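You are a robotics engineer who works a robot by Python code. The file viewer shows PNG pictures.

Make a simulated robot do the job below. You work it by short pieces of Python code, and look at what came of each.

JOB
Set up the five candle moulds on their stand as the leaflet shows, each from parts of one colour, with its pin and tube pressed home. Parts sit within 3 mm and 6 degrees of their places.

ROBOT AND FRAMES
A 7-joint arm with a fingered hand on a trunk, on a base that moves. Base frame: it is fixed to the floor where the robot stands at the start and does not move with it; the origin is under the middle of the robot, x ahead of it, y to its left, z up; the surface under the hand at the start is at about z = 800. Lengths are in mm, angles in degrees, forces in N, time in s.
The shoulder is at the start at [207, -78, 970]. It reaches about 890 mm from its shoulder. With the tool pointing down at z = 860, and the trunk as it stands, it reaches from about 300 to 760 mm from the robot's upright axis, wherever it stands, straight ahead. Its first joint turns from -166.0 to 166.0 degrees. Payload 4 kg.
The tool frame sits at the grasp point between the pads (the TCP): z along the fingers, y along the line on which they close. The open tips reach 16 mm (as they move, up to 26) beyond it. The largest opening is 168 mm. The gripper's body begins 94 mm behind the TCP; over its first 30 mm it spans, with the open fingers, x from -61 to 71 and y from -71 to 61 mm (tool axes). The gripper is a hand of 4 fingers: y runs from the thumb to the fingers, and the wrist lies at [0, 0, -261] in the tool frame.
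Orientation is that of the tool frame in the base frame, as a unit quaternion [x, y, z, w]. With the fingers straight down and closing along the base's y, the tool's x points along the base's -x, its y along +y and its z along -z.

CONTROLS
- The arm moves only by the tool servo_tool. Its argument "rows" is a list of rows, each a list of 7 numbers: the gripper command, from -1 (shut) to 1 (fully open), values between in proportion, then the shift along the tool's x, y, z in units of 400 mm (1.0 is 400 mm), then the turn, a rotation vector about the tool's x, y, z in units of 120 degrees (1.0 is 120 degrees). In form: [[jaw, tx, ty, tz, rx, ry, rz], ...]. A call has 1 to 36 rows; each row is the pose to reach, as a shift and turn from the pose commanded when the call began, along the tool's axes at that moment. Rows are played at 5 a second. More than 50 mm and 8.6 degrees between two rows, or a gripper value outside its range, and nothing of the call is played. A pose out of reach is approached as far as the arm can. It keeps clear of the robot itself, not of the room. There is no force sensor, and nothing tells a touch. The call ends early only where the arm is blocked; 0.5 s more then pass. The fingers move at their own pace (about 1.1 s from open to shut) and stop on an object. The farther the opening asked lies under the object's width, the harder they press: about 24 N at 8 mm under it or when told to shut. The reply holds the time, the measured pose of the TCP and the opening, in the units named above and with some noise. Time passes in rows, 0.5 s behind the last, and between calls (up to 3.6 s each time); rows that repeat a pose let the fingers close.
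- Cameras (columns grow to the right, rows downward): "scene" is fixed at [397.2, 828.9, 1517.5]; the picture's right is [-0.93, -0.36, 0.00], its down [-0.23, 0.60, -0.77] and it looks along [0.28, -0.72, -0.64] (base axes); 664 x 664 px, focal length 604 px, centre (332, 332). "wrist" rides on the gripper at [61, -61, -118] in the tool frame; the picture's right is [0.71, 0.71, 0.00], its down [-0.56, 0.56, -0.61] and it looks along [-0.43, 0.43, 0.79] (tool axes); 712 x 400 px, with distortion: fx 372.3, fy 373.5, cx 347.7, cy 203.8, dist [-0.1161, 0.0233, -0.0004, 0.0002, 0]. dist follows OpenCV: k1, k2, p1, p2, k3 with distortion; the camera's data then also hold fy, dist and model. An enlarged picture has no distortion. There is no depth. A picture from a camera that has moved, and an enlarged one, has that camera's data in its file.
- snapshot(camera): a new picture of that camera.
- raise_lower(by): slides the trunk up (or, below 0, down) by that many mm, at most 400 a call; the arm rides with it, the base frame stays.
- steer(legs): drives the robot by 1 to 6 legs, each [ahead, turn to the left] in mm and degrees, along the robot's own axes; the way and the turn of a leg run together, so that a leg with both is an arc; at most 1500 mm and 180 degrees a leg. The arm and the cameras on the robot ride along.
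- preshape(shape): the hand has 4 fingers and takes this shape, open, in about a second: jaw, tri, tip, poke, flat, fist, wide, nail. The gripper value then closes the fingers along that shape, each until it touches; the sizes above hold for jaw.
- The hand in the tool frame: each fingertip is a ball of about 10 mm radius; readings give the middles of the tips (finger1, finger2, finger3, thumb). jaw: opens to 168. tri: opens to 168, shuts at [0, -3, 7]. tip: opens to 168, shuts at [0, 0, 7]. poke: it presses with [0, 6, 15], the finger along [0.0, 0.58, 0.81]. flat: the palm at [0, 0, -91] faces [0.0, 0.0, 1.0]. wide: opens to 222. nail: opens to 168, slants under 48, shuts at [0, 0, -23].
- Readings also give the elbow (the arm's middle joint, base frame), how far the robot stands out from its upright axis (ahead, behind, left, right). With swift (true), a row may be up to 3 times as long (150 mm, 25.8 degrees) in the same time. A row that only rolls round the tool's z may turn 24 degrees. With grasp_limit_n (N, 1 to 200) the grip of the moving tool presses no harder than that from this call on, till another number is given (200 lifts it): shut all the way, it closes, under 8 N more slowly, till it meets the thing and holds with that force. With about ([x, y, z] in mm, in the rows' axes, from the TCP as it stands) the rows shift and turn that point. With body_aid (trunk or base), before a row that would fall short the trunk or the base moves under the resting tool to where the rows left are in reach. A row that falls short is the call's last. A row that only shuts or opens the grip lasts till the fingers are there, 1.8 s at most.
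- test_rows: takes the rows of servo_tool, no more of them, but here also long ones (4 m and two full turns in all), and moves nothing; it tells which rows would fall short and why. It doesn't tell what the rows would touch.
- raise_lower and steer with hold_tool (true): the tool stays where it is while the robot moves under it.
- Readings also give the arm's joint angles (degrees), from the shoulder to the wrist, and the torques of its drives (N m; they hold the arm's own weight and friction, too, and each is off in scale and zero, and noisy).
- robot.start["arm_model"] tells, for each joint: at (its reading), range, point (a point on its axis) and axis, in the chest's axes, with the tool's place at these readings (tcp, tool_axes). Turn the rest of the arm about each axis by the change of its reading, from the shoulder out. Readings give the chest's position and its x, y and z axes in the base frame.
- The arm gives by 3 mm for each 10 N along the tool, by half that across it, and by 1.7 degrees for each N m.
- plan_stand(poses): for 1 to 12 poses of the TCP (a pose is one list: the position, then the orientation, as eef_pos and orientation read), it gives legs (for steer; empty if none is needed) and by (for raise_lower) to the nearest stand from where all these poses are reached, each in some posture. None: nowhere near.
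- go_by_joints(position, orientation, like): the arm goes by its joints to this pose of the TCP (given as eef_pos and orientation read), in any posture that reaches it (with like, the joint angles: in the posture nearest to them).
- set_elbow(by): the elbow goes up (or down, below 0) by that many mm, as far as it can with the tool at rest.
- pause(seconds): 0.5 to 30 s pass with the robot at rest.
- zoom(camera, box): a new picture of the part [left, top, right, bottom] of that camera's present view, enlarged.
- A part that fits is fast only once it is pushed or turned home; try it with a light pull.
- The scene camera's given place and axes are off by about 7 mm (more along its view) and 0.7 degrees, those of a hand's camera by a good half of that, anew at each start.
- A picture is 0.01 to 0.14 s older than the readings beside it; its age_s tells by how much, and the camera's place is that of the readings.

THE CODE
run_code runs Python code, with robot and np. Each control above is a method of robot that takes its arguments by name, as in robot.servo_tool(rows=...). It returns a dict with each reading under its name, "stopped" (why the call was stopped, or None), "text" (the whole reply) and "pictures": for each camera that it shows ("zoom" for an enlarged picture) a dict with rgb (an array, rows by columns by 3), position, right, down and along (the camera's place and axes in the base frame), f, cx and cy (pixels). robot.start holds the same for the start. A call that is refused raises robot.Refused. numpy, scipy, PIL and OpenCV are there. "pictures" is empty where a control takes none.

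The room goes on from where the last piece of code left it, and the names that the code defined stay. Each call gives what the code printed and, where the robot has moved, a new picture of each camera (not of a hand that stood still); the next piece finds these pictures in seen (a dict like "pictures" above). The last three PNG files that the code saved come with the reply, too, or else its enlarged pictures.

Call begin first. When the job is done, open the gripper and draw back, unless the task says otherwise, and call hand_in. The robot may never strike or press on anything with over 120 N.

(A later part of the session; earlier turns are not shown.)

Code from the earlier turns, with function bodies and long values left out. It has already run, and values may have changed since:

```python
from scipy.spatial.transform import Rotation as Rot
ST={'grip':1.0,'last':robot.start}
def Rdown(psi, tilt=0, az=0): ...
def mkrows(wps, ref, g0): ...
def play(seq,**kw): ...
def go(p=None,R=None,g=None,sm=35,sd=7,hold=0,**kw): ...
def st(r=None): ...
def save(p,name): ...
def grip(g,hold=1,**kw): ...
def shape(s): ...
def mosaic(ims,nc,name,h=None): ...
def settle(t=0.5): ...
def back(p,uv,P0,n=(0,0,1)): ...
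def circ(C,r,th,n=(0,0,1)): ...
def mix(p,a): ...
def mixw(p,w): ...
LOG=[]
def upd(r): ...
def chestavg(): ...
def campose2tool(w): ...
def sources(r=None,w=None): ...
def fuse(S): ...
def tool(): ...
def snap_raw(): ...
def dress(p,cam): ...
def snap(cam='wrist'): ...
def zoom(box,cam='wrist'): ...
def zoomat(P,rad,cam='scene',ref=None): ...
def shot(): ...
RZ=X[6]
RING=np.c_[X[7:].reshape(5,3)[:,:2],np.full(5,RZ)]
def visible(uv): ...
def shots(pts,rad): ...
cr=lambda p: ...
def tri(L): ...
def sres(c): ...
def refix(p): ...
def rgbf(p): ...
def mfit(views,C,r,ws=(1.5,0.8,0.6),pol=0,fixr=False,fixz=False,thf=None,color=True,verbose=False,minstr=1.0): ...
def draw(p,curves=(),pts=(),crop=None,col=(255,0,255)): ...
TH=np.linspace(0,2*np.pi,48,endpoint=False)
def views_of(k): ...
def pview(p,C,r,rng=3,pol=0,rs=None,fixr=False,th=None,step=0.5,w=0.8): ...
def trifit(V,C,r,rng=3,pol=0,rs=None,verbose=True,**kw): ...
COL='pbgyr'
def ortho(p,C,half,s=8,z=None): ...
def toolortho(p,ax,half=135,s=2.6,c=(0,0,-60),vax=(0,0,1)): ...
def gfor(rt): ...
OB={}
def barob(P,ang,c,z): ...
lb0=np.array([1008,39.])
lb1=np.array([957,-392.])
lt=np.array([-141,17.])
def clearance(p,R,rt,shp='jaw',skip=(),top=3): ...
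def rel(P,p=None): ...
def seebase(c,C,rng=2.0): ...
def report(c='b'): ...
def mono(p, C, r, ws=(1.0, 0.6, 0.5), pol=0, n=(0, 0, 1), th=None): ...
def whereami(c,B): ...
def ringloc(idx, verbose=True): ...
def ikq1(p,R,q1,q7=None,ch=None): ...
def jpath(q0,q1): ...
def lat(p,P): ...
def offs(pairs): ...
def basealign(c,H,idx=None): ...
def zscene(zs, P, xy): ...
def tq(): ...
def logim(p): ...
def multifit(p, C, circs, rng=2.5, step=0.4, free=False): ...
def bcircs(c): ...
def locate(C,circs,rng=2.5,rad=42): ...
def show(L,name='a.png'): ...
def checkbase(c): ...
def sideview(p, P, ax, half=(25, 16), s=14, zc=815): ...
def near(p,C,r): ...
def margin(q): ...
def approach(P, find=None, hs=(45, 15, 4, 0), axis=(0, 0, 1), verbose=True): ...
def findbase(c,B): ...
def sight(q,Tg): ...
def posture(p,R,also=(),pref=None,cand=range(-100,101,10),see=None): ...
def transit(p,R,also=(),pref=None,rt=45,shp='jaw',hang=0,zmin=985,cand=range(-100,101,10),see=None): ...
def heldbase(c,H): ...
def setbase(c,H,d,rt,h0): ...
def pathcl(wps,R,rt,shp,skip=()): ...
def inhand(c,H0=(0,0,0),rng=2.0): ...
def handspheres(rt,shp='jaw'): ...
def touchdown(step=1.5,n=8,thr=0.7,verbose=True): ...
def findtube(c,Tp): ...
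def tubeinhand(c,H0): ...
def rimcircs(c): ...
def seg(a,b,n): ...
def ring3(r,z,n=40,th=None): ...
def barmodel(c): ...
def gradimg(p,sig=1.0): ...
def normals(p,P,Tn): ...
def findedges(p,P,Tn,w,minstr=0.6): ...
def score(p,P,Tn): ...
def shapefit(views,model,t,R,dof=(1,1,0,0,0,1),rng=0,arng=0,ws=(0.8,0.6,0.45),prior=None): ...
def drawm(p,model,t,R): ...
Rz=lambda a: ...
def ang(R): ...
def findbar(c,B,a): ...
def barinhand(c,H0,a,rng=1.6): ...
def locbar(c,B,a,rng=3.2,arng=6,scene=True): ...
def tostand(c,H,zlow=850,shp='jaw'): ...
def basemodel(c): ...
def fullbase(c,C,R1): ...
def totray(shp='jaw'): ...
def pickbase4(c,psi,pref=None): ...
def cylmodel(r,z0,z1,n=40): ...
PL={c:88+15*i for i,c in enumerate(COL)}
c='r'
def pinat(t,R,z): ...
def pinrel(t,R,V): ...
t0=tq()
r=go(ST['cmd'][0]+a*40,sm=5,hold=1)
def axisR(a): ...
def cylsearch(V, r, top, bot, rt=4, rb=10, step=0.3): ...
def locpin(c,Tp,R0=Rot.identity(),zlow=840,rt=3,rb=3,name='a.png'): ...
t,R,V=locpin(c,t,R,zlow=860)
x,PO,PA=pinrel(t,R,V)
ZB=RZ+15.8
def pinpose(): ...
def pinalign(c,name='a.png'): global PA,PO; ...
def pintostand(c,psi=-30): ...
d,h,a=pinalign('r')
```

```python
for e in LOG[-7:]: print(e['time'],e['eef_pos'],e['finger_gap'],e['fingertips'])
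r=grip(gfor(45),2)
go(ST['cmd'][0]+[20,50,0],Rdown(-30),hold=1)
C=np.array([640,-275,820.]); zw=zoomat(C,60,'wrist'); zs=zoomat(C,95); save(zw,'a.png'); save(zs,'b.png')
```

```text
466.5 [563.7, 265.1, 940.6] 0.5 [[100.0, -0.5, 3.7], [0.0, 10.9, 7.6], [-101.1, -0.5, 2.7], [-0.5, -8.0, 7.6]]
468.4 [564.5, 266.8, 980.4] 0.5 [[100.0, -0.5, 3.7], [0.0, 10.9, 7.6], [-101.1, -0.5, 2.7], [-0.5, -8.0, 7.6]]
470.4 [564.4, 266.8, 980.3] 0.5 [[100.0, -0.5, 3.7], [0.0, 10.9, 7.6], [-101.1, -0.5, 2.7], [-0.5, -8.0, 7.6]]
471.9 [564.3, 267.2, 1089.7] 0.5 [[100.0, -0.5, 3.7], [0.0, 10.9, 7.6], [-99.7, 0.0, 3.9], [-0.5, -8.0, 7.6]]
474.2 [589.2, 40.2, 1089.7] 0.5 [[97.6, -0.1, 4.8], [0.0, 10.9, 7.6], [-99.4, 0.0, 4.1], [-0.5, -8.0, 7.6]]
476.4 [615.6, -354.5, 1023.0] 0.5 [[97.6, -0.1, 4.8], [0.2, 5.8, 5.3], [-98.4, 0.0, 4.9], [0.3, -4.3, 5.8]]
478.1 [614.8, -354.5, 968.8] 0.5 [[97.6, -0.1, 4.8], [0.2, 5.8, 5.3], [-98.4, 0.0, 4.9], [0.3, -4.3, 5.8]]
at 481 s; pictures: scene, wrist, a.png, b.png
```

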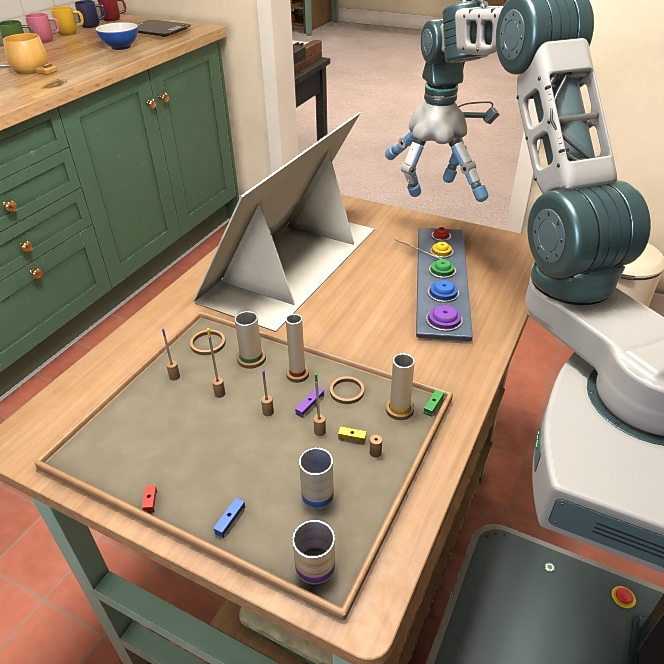

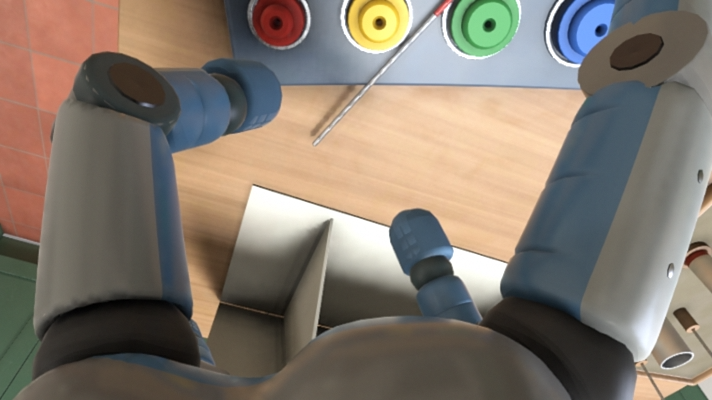

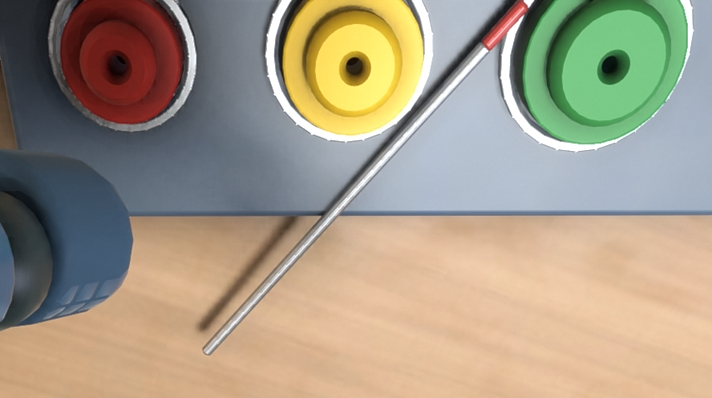

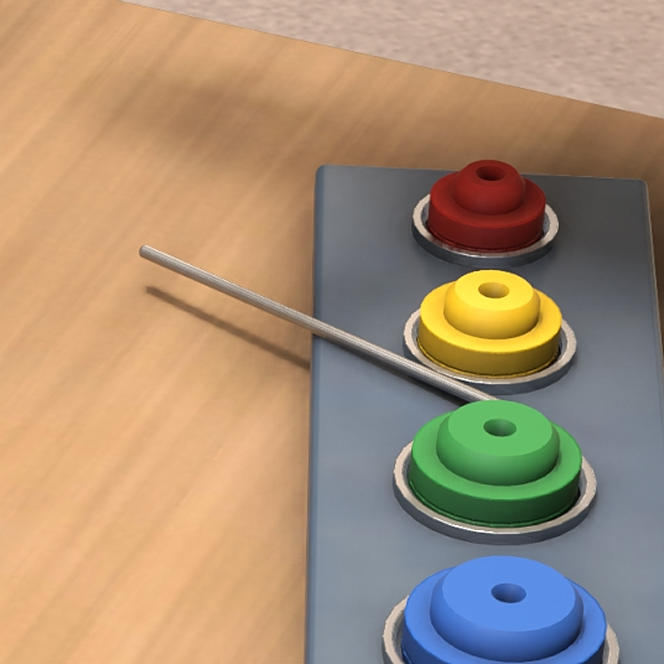

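```python
E1,res=tri([(zw,(207.5,351)),(zs,(143.5,250.5))]); print(E1,res)
E2=back(zw,(487,46),[0,0,E1[2]])[0]; u=(E2-E1)/np.linalg.norm(E2-E1); print(E2,np.linalg.norm(E2-E1),np.degrees(np.arctan2(u[1],u[0])))
Eg=back(zw,(330,215),[0,0,E1[2]])[0]; print('edge at',np.linalg.norm(Eg-E1),Eg)
m=cylmodel(2.0,2,125); t,R,e=shapefit([zw,zs],m,E1,axisR(u),dof=(1,1,1,1,1,1),ws=(0.8,0.6,0.45)); print(t,R.apply([0,0,1]),e)
ST['lie']=(t,R.apply([0,0,1]))
print(back(zw,[(200,215),(600,215)],[0,0,815.7]))
shape('jaw'); ims=[]
for g,lim in ((gfor(24),None),(gfor(19),None),(gfor(15),None),(-1,12),(-1,200)):
    r=grip(g,4) if lim is None else grip(g,6,grasp_limit_n=lim); print(g,r['finger_gap'],r['fingertips']); t,R=tool(); ims.append(zoomat(t+R.apply([0,0,7]),25,'wrist')['rgb'][:,100:612])
mosaic(ims,3,'a.png')
```

```text
[ 706.24 -309.01  814.11] [[ 0.11 -0.01  0.06]
 [-0.11  0.01 -0.06]]
[ 585.43 -249.64  814.11] 134.60710542121333 153.83190363029257
edge at 67.11799066942683 [ 645.76 -279.91  814.11]
[ 705.93 -309.54  814.19] [-0.89  0.45 -0.01] 0.11102070525411295
[[ 656.18 -321.76  815.7 ]
 [ 622.44 -193.62  815.7 ]]
-0.6666666666666667 28.1 [[20.3, -0.2, 5.3], [0.5, 20.8, 5.2], [-22.5, 0.3, 4.9], [-0.1, -22.5, 6.5]]
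-0.7857142857142857 18.4 [[18.6, 0.3, 7.2], [-0.3, 17.2, 6.9], [-18.2, -1.0, 7.4], [-0.4, -18.4, 5.6]]
-0.8809523809523809 10.2 [[12.8, -0.1, 5.9], [0.1, 12.8, 5.4], [-12.7, -0.7, 5.6], [0.1, -13.6, 6.2]]
-1 0.0 [[9.5, 0.3, 8.0], [-0.1, 9.0, 8.0], [-9.5, -0.3, 7.8], [-0.2, -9.8, 8.4]]
-1 0.0 [[9.5, 0.3, 8.0], [-0.1, 9.0, 8.0], [-10.2, 0.7, 6.1], [0.6, -7.6, 8.3]]
at 491 s; pictures: scene, wrist, a.png
```

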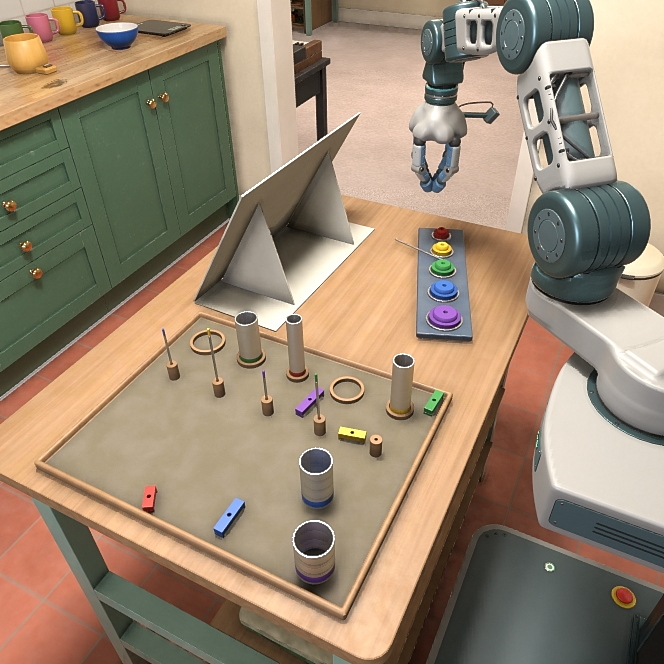

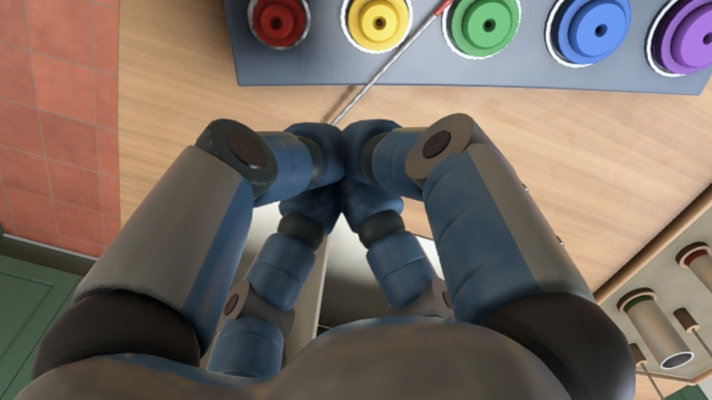

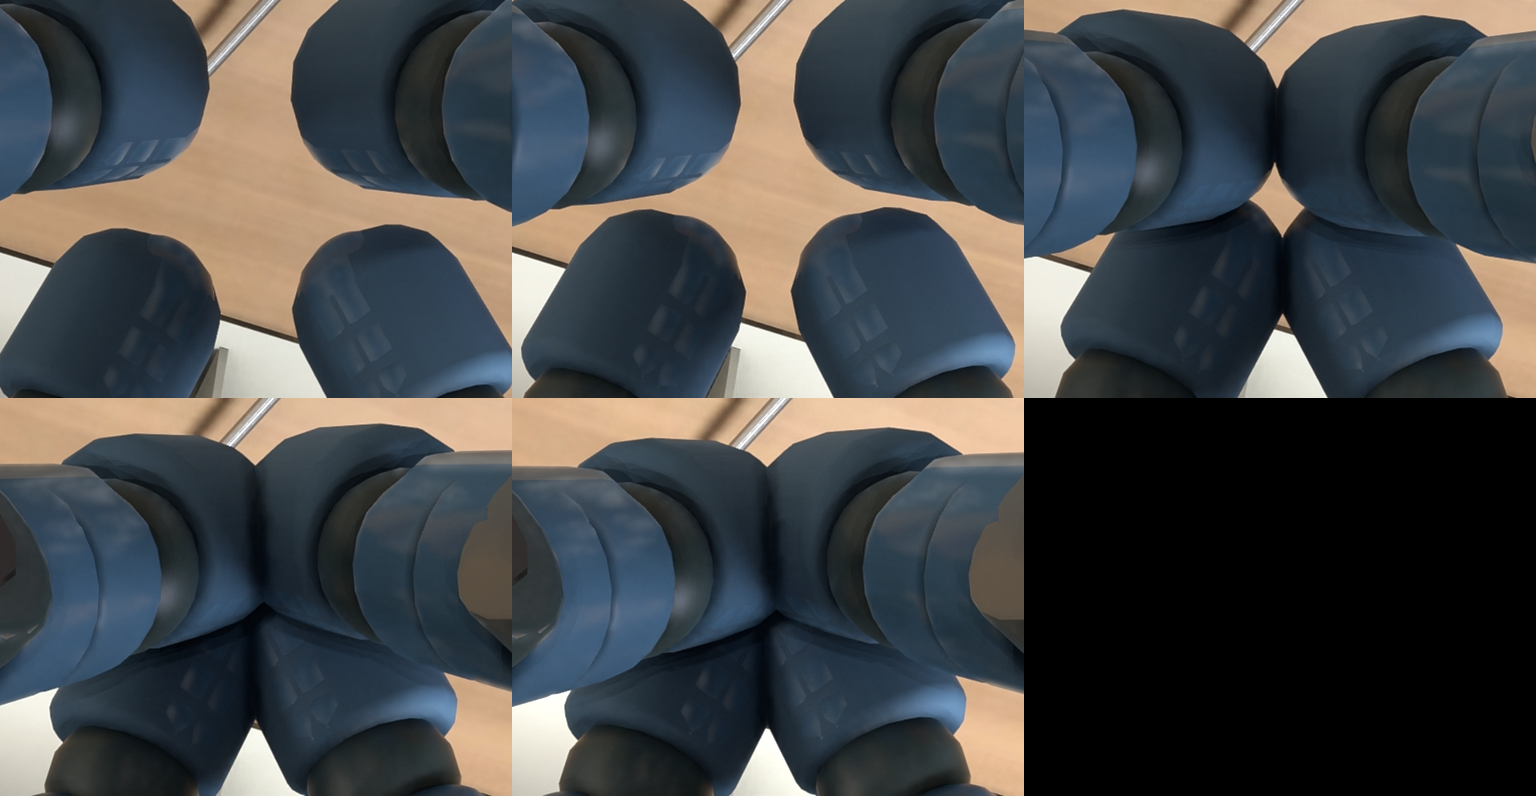

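```python
OB['leaf']+=[(*(lb0+(lb1-lb0)*t+lt*s),6,804+210*(1.35-s)/0.55) for t in (0.72,0.77) for s in np.linspace(0.8,1.35,8)]
zw0,zs0=zw,zs; t,u=ST['lie']
grip(gfor(45),2,grasp_limit_n=8)
G=t+u*21; go([G[0]-10,G[1]+15,900],Rdown(-130),sm=20,hold=1); zw1=zoomat(t+u*50,50,'wrist')
go([G[0]-25,G[1]+12,885],Rdown(-71.2),sm=20,hold=1); zw2=zoomat(t+u*50,50,'wrist'); zs=zoomat(t+u*50,60)
V=[zw0,zw1,zw2,zs]; m=cylmodel(2.0,2,110,60)
best=None
for sl in (0,0.02,0.04,0.055):
    t1,R1,e=shapefit(V,m,t,axisR(u*[1,1,0]+[0,0,sl]),dof=(1,1,1,1,1,1),ws=(1.2,0.9,0.6,0.45)); u1=R1.apply([0,0,1]); t1=t1+u1*((E1-t1)@u1); print(sl,t1,u1,e)
    if best is None or e<best[0]: best=(e,t1,R1)
e,t1,R1=best; mosaic([drawm(v,m,t1,R1) for v in V],2,'a.png',h=450)
```

```text
0 [ 705.52 -310.43  814.3 ] [-0.89  0.45 -0.  ] 0.1422086022894956
0.02 [ 705.56 -310.37  814.29] [-0.89  0.45  0.01] 0.12895446863578178
0.04 [ 705.63 -310.22  813.84] [-0.89  0.45  0.03] 0.13771669634443576
0.055 [ 705.61 -310.18  813.18] [-0.9   0.44  0.06] 0.08773242341787424
at 498 s; pictures: scene, wrist, a.png
```

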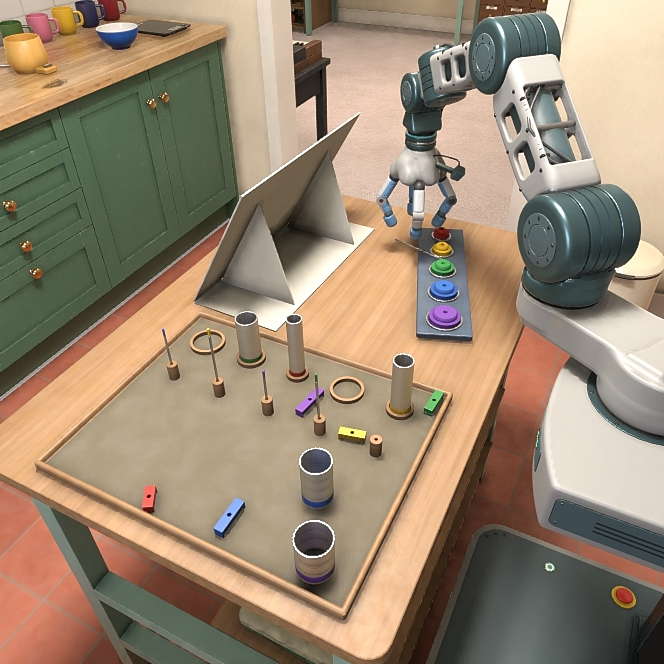

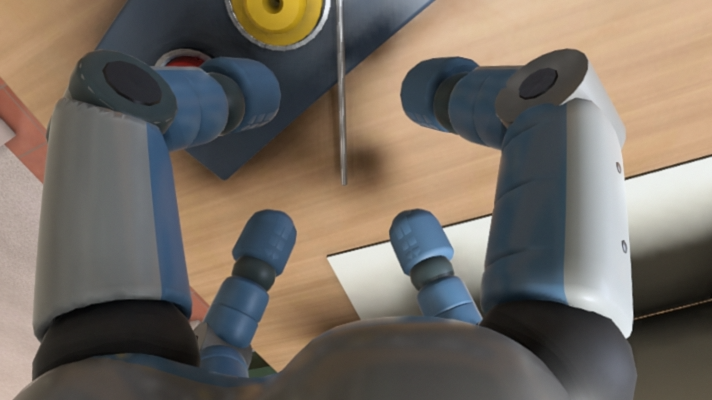

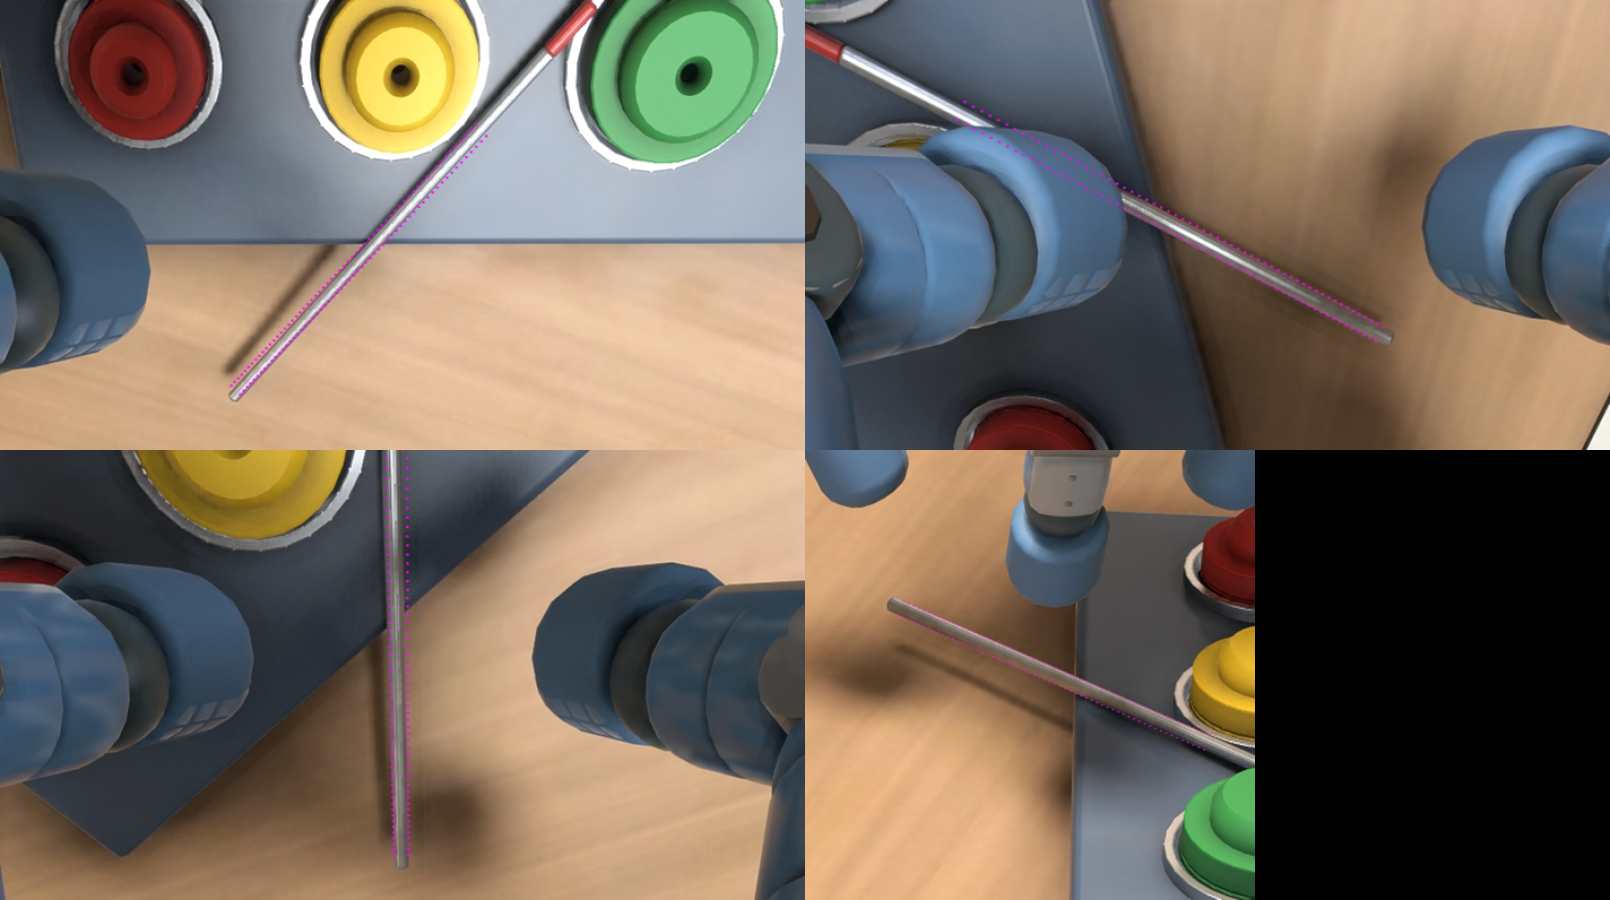

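```python
def linefit(p,A,B,r=2.0,rng=3):
    # sideways offsets of a rod's two ends in one picture (any direction of the rod)
    A=np.array(A,float);B=np.array(B,float); ax=(B-A)/np.linalg.norm(B-A); l=np.cross(ax,(A+B)/2-p['position']); l/=np.linalg.norm(l); s=np.linspace(0,1,50)
    g=np.arange(-rng-r-2,rng+r+2,0.05); P=(A+(B-A)*s[:,None])[:,None]+g[None,:,None]*l
    Sc=score(p,P.reshape(-1,3),np.tile(ax,(P.shape[0]*P.shape[1],1))).reshape(P.shape[:2])
    d=np.arange(-rng,rng+.01,0.1); o=d[:,None,None]*(1-s)+d[None,:,None]*s; ix=lambda x:np.clip(np.round((x-g[0])/0.05).astype(int),0,len(g)-1); I=np.arange(50)
    a,b=Sc[I,ix(o-r)],Sc[I,ix(o+r)]; S=(a+b+2*np.minimum(a,b)).mean(2); i,j=np.unravel_index(S.argmax(),S.shape); return l,d[i],d[j],S.max()
def rodfit(V,A,B,rng=3,verbose=True):
    A=np.array(A,float);B=np.array(B,float); ax=(B-A)/np.linalg.norm(B-A); F=[linefit(p,A,B,rng=rng) for p in V]
    M=np.array([f[0] for f in F]+[ax]); Mi=np.linalg.pinv(np.r_[M,0.05*np.eye(3)])[:,:len(M)]
    a=A+Mi@np.r_[[f[1] for f in F],0]; b=B+Mi@np.r_[[f[2] for f in F],0]
    if verbose: print('  rod',a,b,'scores',[round(f[3],1) for f in F],'res',M[:-1]@(a-A)-[f[1] for f in F])
    return a,b
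def drawrod(p,a,b):
    l=np.cross(b-a,(a+b)/2-p['position']); l*=2/np.linalg.norm(l); return draw(p,[seg(a+l,b+l,30)[:,:3],seg(a-l,b-l,30)[:,:3]])
u=np.array([-0.896,0.441,0.055]); A,B=rodfit(V,t1+u*3,t1+u*100); u=(B-A)/np.linalg.norm(B-A); E1=A-3*u; print(E1,u)
az=np.degrees(np.arctan2(u[1],u[0])); Rg=Rdown(az-225); G=E1+u*20; print(az,G,clearance([*G[:2],821],Rg,22))
r=grip(gfor(22.5),3); print(r['fingertips'])
def findrod(A,B):
    def f():
        z=zoomat((A+B)/2,35,'wrist'); l,a,b,s=linefit(z,A,B); ST['pic']=drawrod(z,A+l*a,B+l*b); print('   rod',a,b,round(s,1)); return l*[1,1,0]*(a*0.7+b*0.3)
    return f
go([*G[:2],875],Rg,sm=15); approach([*G[:2],823],findrod(E1+u*3,E1+u*60),hs=(30,15,6)); print(ST['last']['fingertips'])
mosaic([ST['pic'],zoomat(G,50)],2,'a.png',h=500)
```

```text
rod [ 703.14 -308.47  813.84] [ 615.26 -267.57  818.46] scores [np.float64(16.6), np.float64(15.0), np.float64(15.9), np.float64(17.7)] res [ 0.64 -0.02 -0.73  0.24]
[ 705.85 -309.73  813.7 ] [-0.91  0.42  0.05]
155.04016291360213 [ 687.74 -301.3   814.65] [(21.5, 'base_r'), (26.0, 'base_y'), (35.8, 'leaf')]
[[21.0, -0.1, 6.3], [0.1, 22.1, 6.5], [-21.2, 0.0, 5.7], [0.1, -22.2, 7.3]]
   rod 2.6645352591003757e-15 -0.1999999999999975 19.4
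 h 30 err [0.28 0.74 1.17] seen [ 0.03  0.05 -0.  ] tq [-18.04  -4.23   0.11  -0.02]
   rod -0.5999999999999979 -0.8999999999999981 20.0
 h 15 err [-0.44 -1.   -0.09] seen [ 0.29  0.63 -0.  ] tq [-18.23  -4.16   0.07  -0.02]
   rod -0.2999999999999976 -0.2999999999999976 20.0
 h 6 err [-0.78 -0.14 -0.32] seen [ 0.13  0.27 -0.  ] tq [-17.77  -4.37   0.06  -0.02]
[[22.4, 0.0, 6.4], [0.1, 22.1, 6.5], [-22.2, 0.0, 6.4], [0.1, -22.2, 7.3]]
at 504 s; pictures: scene, wrist, a.png
```

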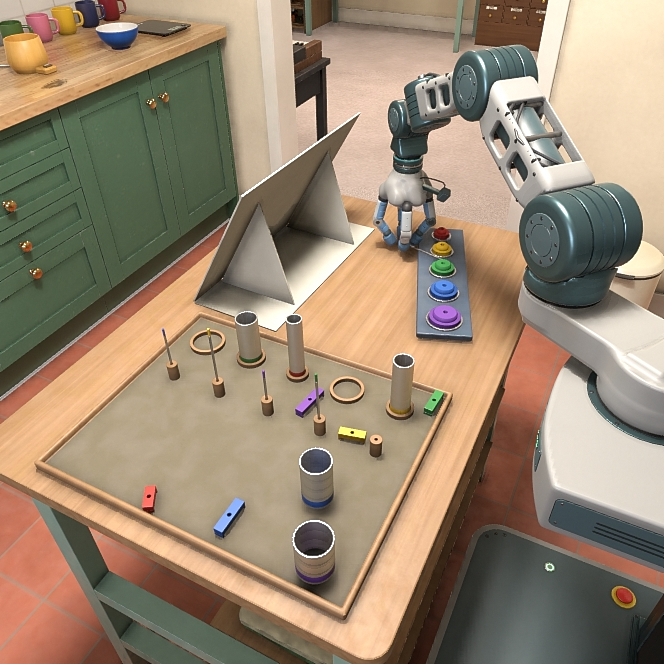

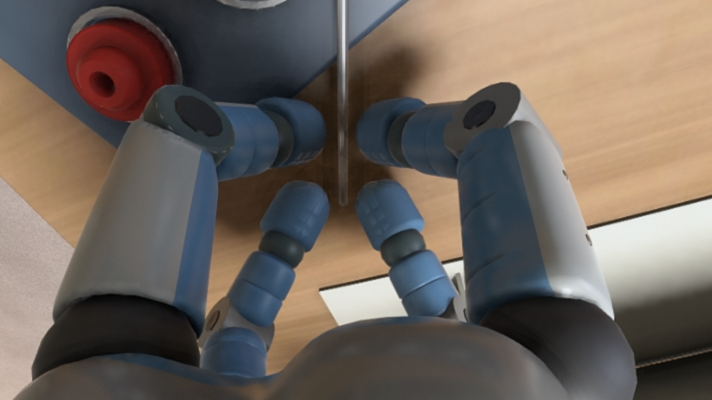

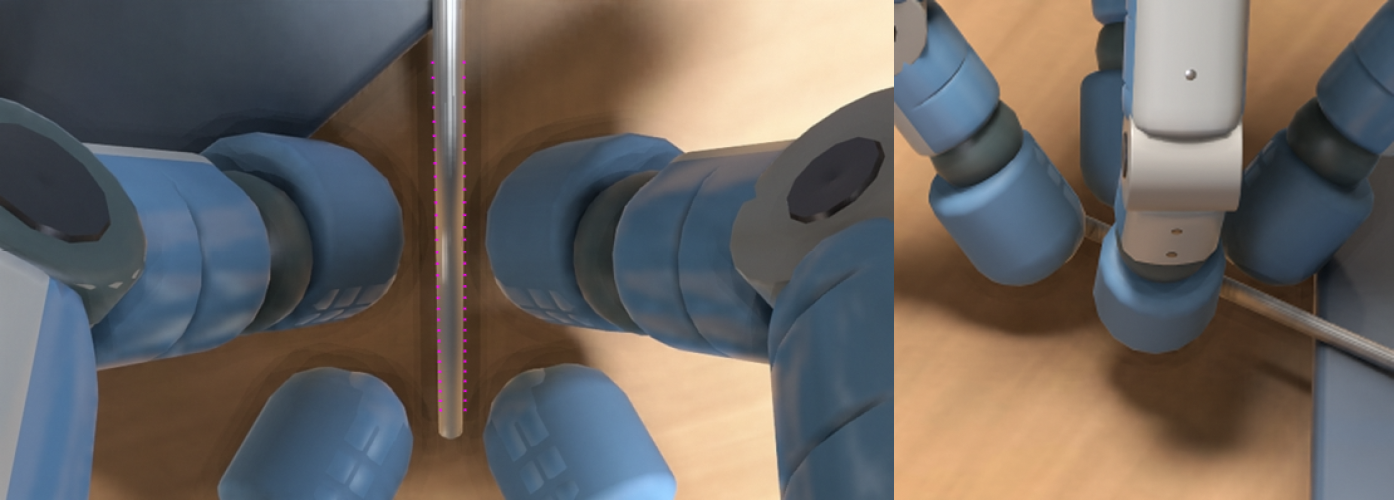

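```python
go(ST['cmd'][0]-[0,0,3],hold=1); touchdown(step=1.2,thr=0.8)
go(ST['cmd'][0]+[0,0,0.8],hold=1); print(tool()[0],ST['last']['fingertips'])
r=grip(gfor(18.5),3); print(r['fingertips']); z0=zoomat(G+u*10,35,'wrist')
r=grip(-1,6,grasp_limit_n=6); print(r['finger_gap'],r['fingertips'],tq()); z1=zoomat(G+u*10,35,'wrist')
mosaic([z0,z1],2,'a.png'); save(zoomat(G+u*40,70),'b.png')
```

```text
down 823.7 824.8 [-0.21  0.    0.01  0.05]
  down 822.5 823.0 [-0.08 -0.04  0.01  0.  ]
  down 821.3 821.8 [0.09 0.09 0.13 0.07]
  down 820.1 820.7 [0.36 0.23 0.17 0.1 ]
  down 818.9 819.3 [0.84 0.58 0.17 0.25]
[ 687.24 -301.63  819.92] [[22.4, 0.0, 6.4], [0.1, 22.1, 6.5], [-22.2, 0.0, 6.4], [-0.2, -22.4, 6.4]]
[[13.1, 0.3, 3.4], [0.2, 13.3, 3.0], [-13.9, -0.1, 2.9], [-0.5, -15.1, 4.3]]
22.5 [[13.9, -0.8, 3.9], [-0.8, 13.3, 3.7], [-15.3, -0.6, 3.8], [0.9, -16.7, 4.1]] [ -0.5    0.44 -18.27  -4.24   0.07   0.08  -0.05]
at 511 s; pictures: scene, wrist, a.png, b.png
```

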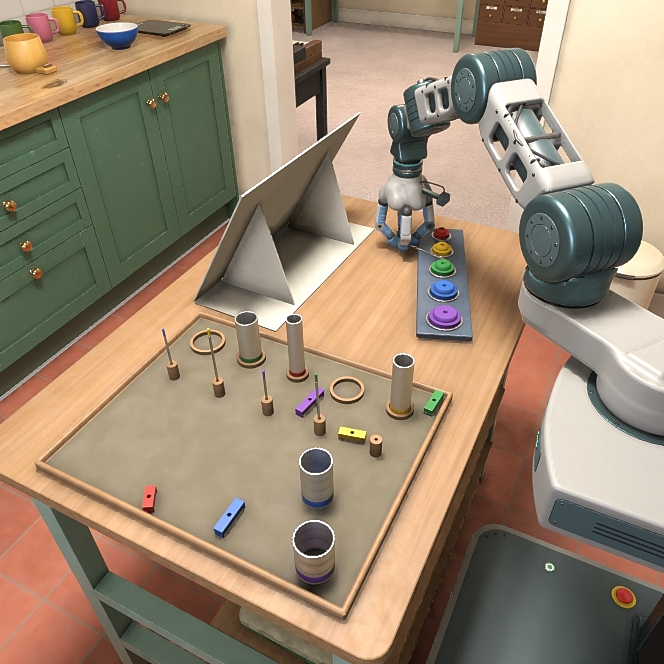

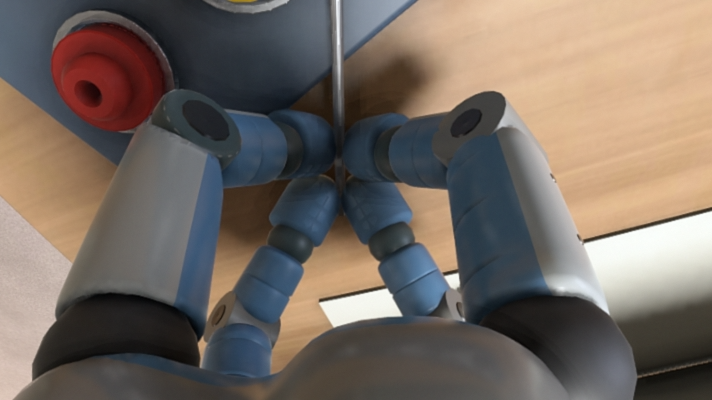

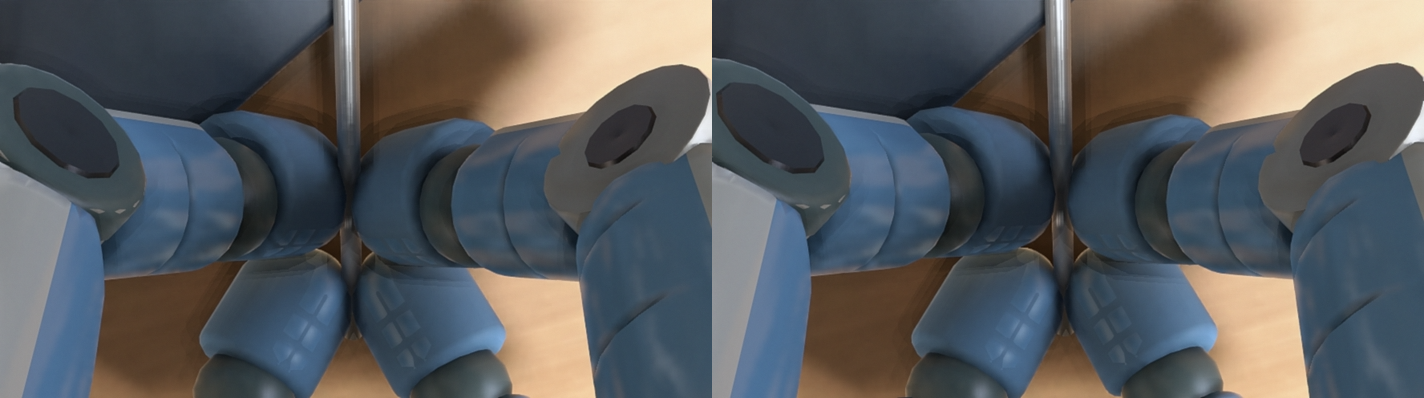

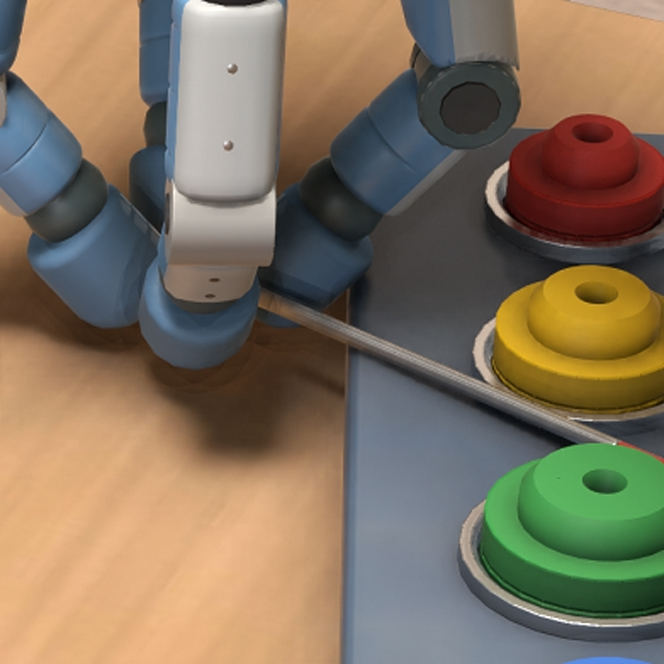

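```python
def rodnow(A,B,rng=3,name='a.png',rad=45):
    V=[zoomat(A+(B-A)*0.3,rad,'wrist'),zoomat((A+B)/2,60)]; a,b=rodfit(V,A,B,rng); mosaic([drawrod(p,a,b) for p in V],2,name,h=500)
    tt,RT=V[0]['tool']; o=RT.inv().apply(a-tt); d=RT.inv().apply(b-a); d/=np.linalg.norm(d); x=o-d*(o[:2]@d[:2])/(d[:2]@d[:2]); print('  in hand: through',x,'dir',d); return a,b,x,d
A,B,x,d=rodnow(E1+u*35,E1+u*105)
r=go(ST['cmd'][0]+[0,0,6],sm=1.5,hold=1); print(r['fingertips'])
A,B,x,d=rodnow(A+[0,0,5],B+[0,0,5],rng=4)
r=settle(3); print(r['fingertips']); A,B,x,d=rodnow(A,B)
```

```text
rod [ 673.77 -295.89  816.  ] [ 609.45 -268.18  817.49] scores [np.float64(13.9), np.float64(19.0)] res [-0. -0.]
  in hand: through [-0.12 -0.11  4.41] dir [ 0.69 -0.73 -0.02]
[[13.9, -0.8, 3.9], [-0.8, 13.3, 3.7], [-15.3, -0.6, 3.8], [0.9, -16.7, 4.1]]
  rod [ 674.04 -295.31  822.09] [ 609.06 -268.97  820.61] scores [np.float64(13.7), np.float64(17.1)] res [ 0. -0.]
  in hand: through [0.07 0.06 4.02] dir [ 0.67 -0.74  0.02]
[[13.9, -0.8, 3.9], [0.0, 12.5, 2.3], [-15.3, -0.6, 3.8], [0.9, -16.7, 4.1]]
  rod [ 673.86 -295.81  821.31] [ 609.21 -268.63  820.02] scores [np.float64(13.8), np.float64(18.3)] res [-0.  0.]
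  in hand: through [-0.42 -0.39  4.8 ] dir [ 0.68 -0.73  0.02]
at 515 s; pictures: scene, wrist, a.png
```

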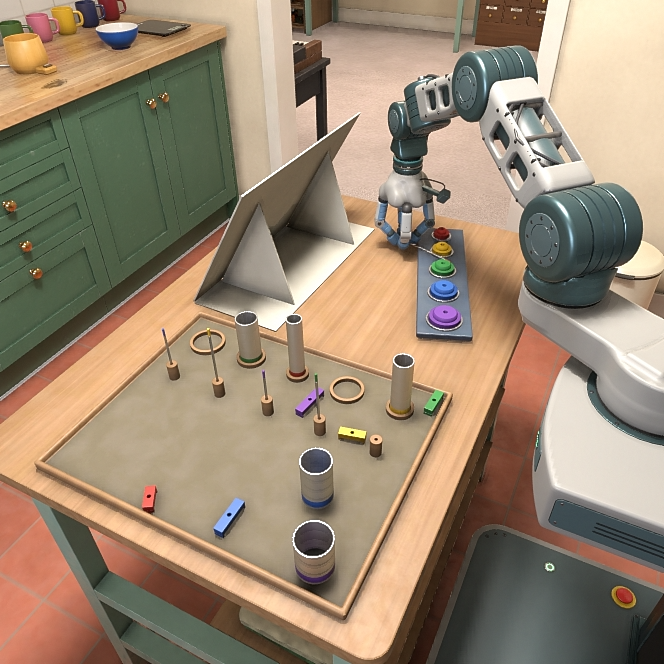

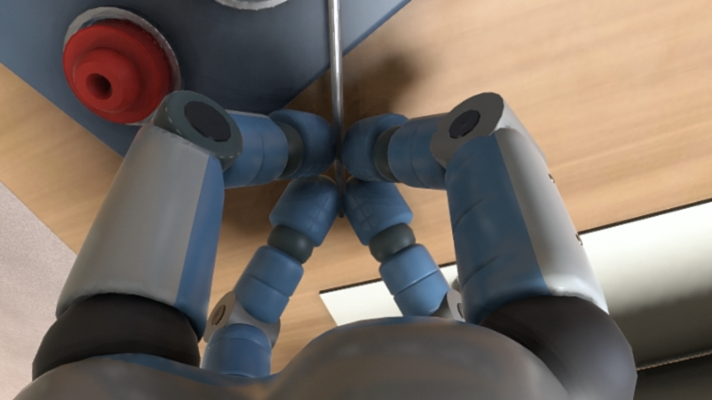

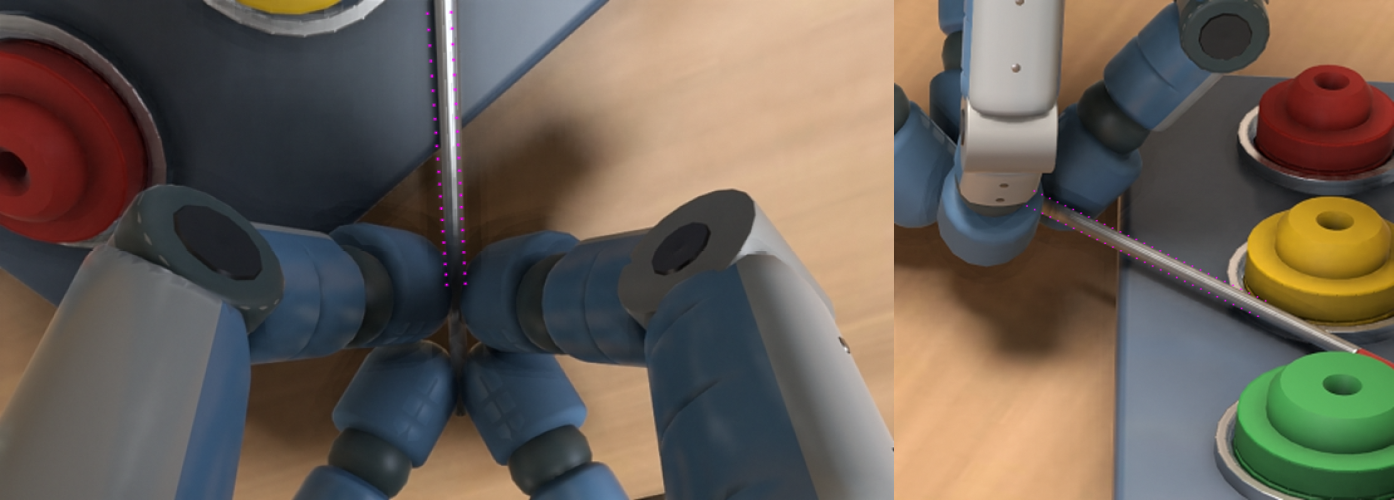

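```python
z0=zoomat([620,-270,822],60)
r=go(ST['cmd'][0]+[0,0,6],sm=1.5,hold=1); print(r['fingertips'])
A,B,x,d=rodnow(A+[0,0,5.5],B+[0,0,4.5],rng=4)
z1=zoomat([620,-270,822],60); mosaic([z0,z1],2,'b.png')
```

```text
[[14.1, 0.4, 2.7], [0.0, 12.5, 2.3], [-14.8, -0.7, 3.1], [0.9, -16.7, 4.1]]
  rod [ 673.64 -296.39  826.22] [ 609.45 -268.09  824.34] scores [np.float64(13.8), np.float64(17.5)] res [-0.  0.]
  in hand: through [-0.69 -0.67  4.92] dir [ 0.69 -0.72  0.03]
at 516 s; pictures: scene, wrist, a.png, b.png
```

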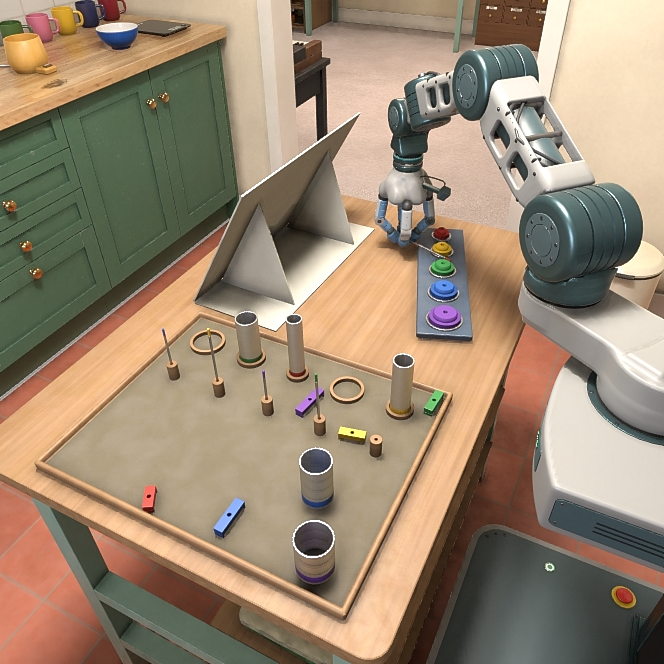

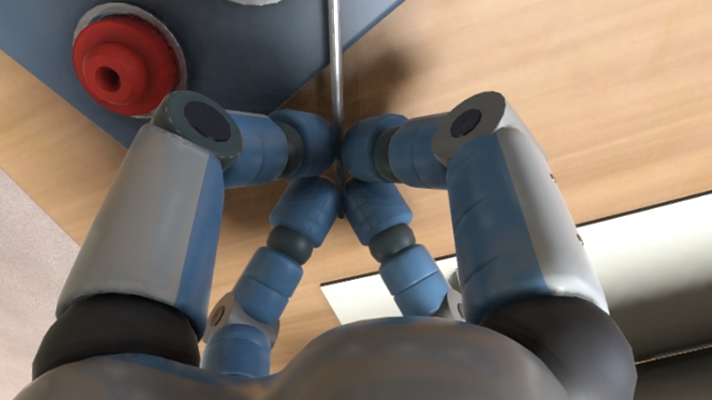

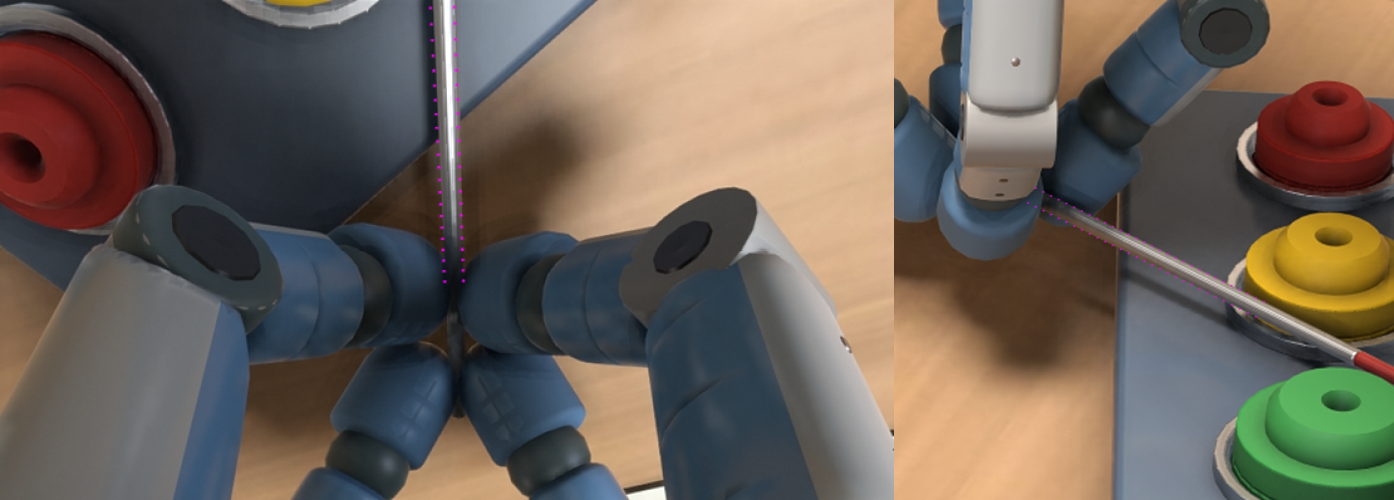

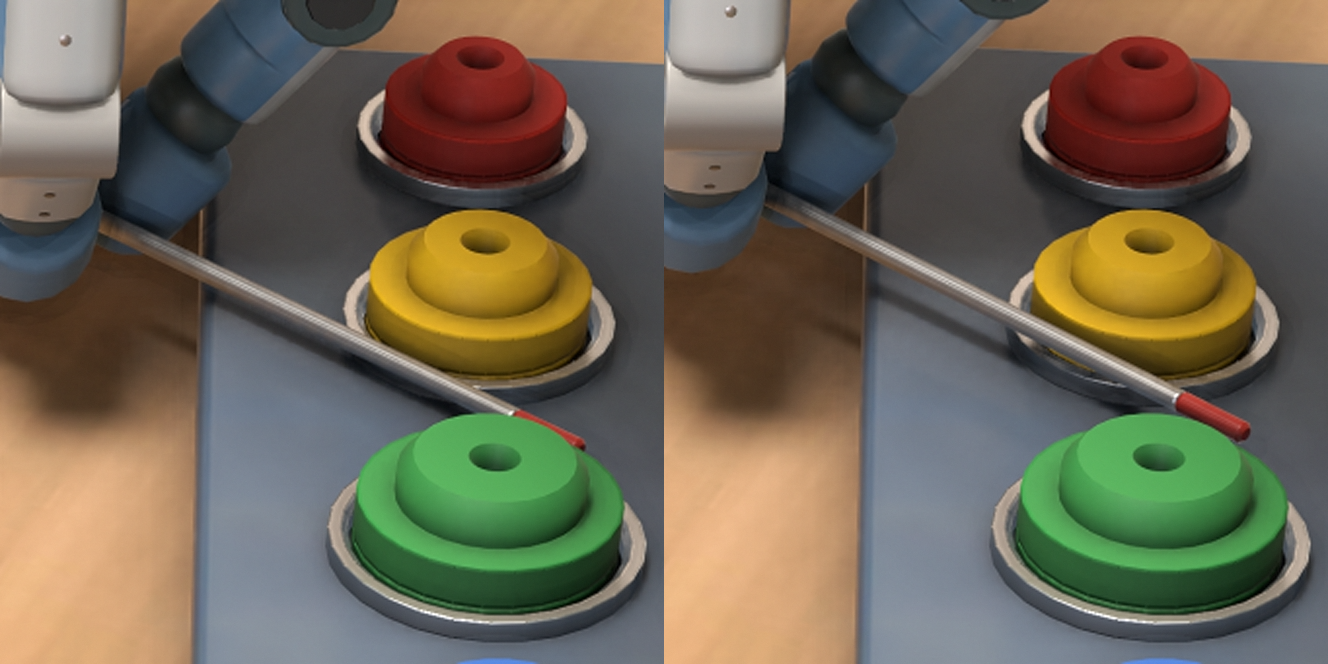

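```python
n=np.array([np.cos(np.radians(14.75)),np.sin(np.radians(14.75)),0]); EDGE=np.array([616.5,-171,817.7]); Rl=Rdown(-31.4); Pl=EDGE+n*110
print(clearance([*Pl[:2],821],Rl,22),ikq1([*Pl[:2],821],Rl,40))
p0=ST['cmd'][0]
seq=mkrows([(p0+[0,0,24],ST['cmd'][1],-1,8,5),(np.r_[Pl[:2],p0[2]+24],Rl,-1,16,4),(np.r_[Pl[:2],830],Rl,-1,9,5)],ST['cmd'],-1)
r=play(seq); print(r['fingertips'],r['finger_gap']); st()
A,B,x,d=rodnow(np.r_[(Pl-n*15)[:2],825],np.r_[(Pl-n*95)[:2],822],rng=5)
```

```text
[(47.1, 'leaf'), (84.9, 'base_b'), (86.1, 'base_g')] (array([ 40.  , -18.7 ,  43.55,  94.67,   0.  ,  41.78, -84.88]), np.float64(7.3917122921475135e-09))
[[14.1, 0.4, 2.7], [0.0, 12.5, 2.3], [-15.3, -0.1, 4.8], [0.9, -16.7, 4.1]] 22.4
pos [ 721.6 -142.8  830.4] err [-1.28  0.19  0.4 ] angerr [ 0.14  0.08 -0.03] gap 22.4 q [19.5, 9.9, 41.1, 96.7, 0.0, 42.2, -92.9] base [168.3, 163.9, -5.2] trunk [-589.0, 1.0] t 520.3
  rod [ 708.44 -147.18  825.71] [ 630.65 -166.08  823.61] scores [np.float64(12.1), np.float64(14.4)] res [ 0. -0.]
  in hand: through [-1.01 -1.01  4.96] dir [ 0.71 -0.71  0.03]
at 520 s; pictures: scene, wrist, a.png
```

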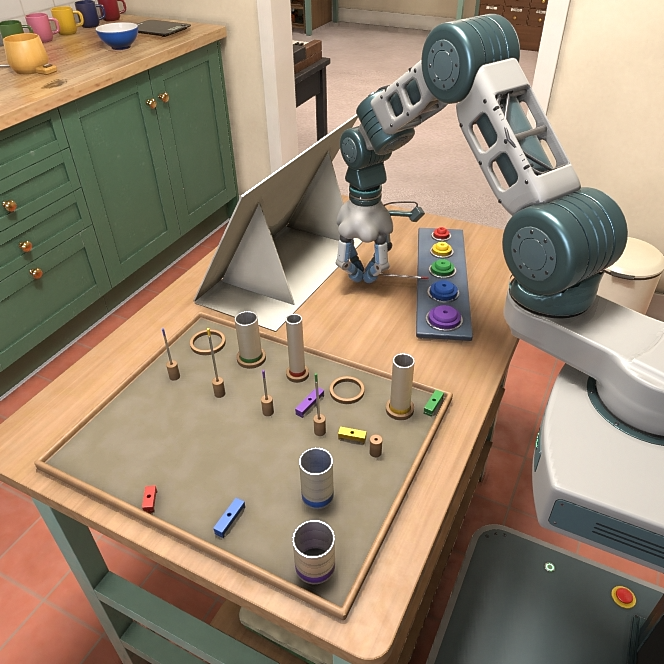

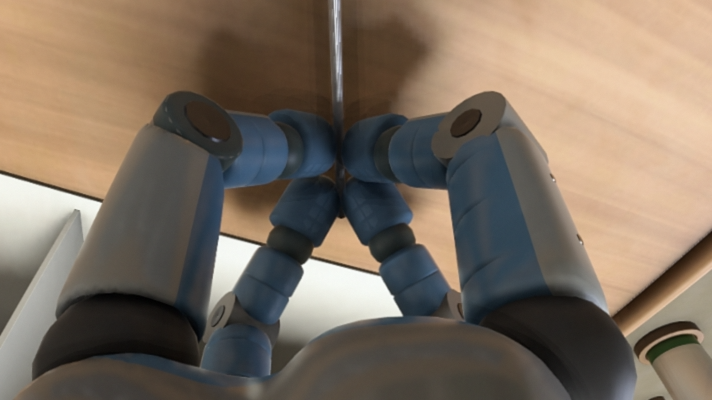

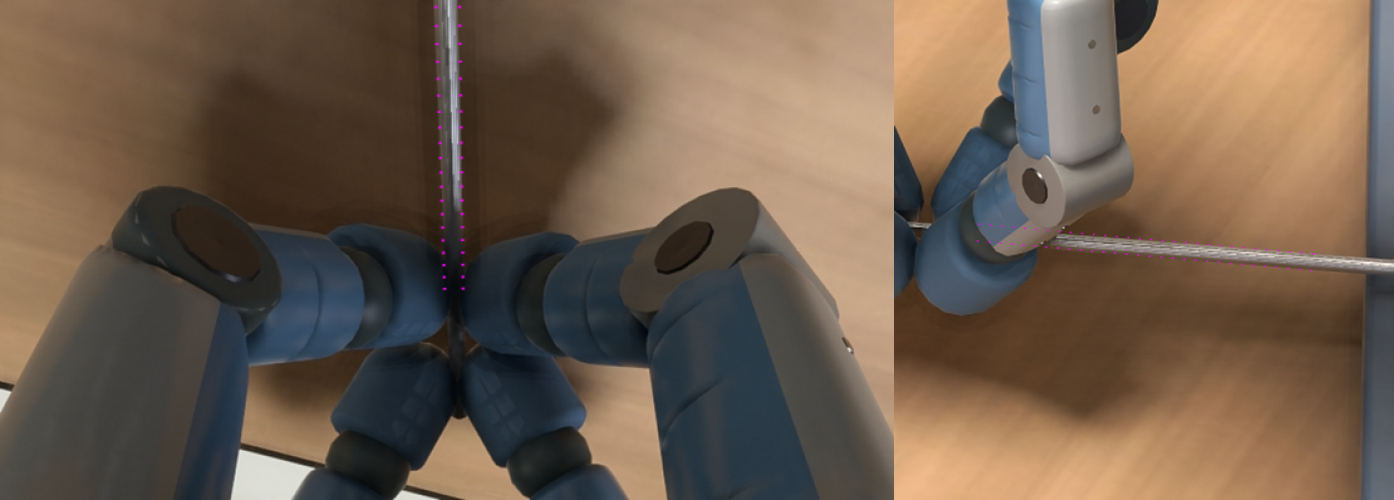

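```python
go(np.r_[ST['cmd'][0][:2],818.5],sm=2,hold=1); print(tool()[0],tq(),ST['last']['fingertips'])
z0=zoomat(EDGE+n*55,85)
r=grip(gfor(21),4); print(r['fingertips']); settle(1)
z1=zoomat(EDGE+n*55,85); settle(3); z2=zoomat(EDGE+n*55,85)
mosaic([z['rgb'][200:460] for z in(z0,z1,z2)],1,'a.png')
```

```text
[ 721.46 -143.08  819.65] [ -0.57   0.38 -15.67  -3.59   0.1    0.05  -0.05] [[14.1, 0.4, 2.7], [0.0, 12.5, 2.3], [-14.3, 0.2, 3.5], [0.9, -16.7, 4.1]]
[[13.1, -0.3, 4.0], [-0.5, 14.6, 3.6], [-15.2, -0.2, 4.7], [0.9, -16.7, 4.1]]
at 527 s; pictures: scene, wrist, a.png
```

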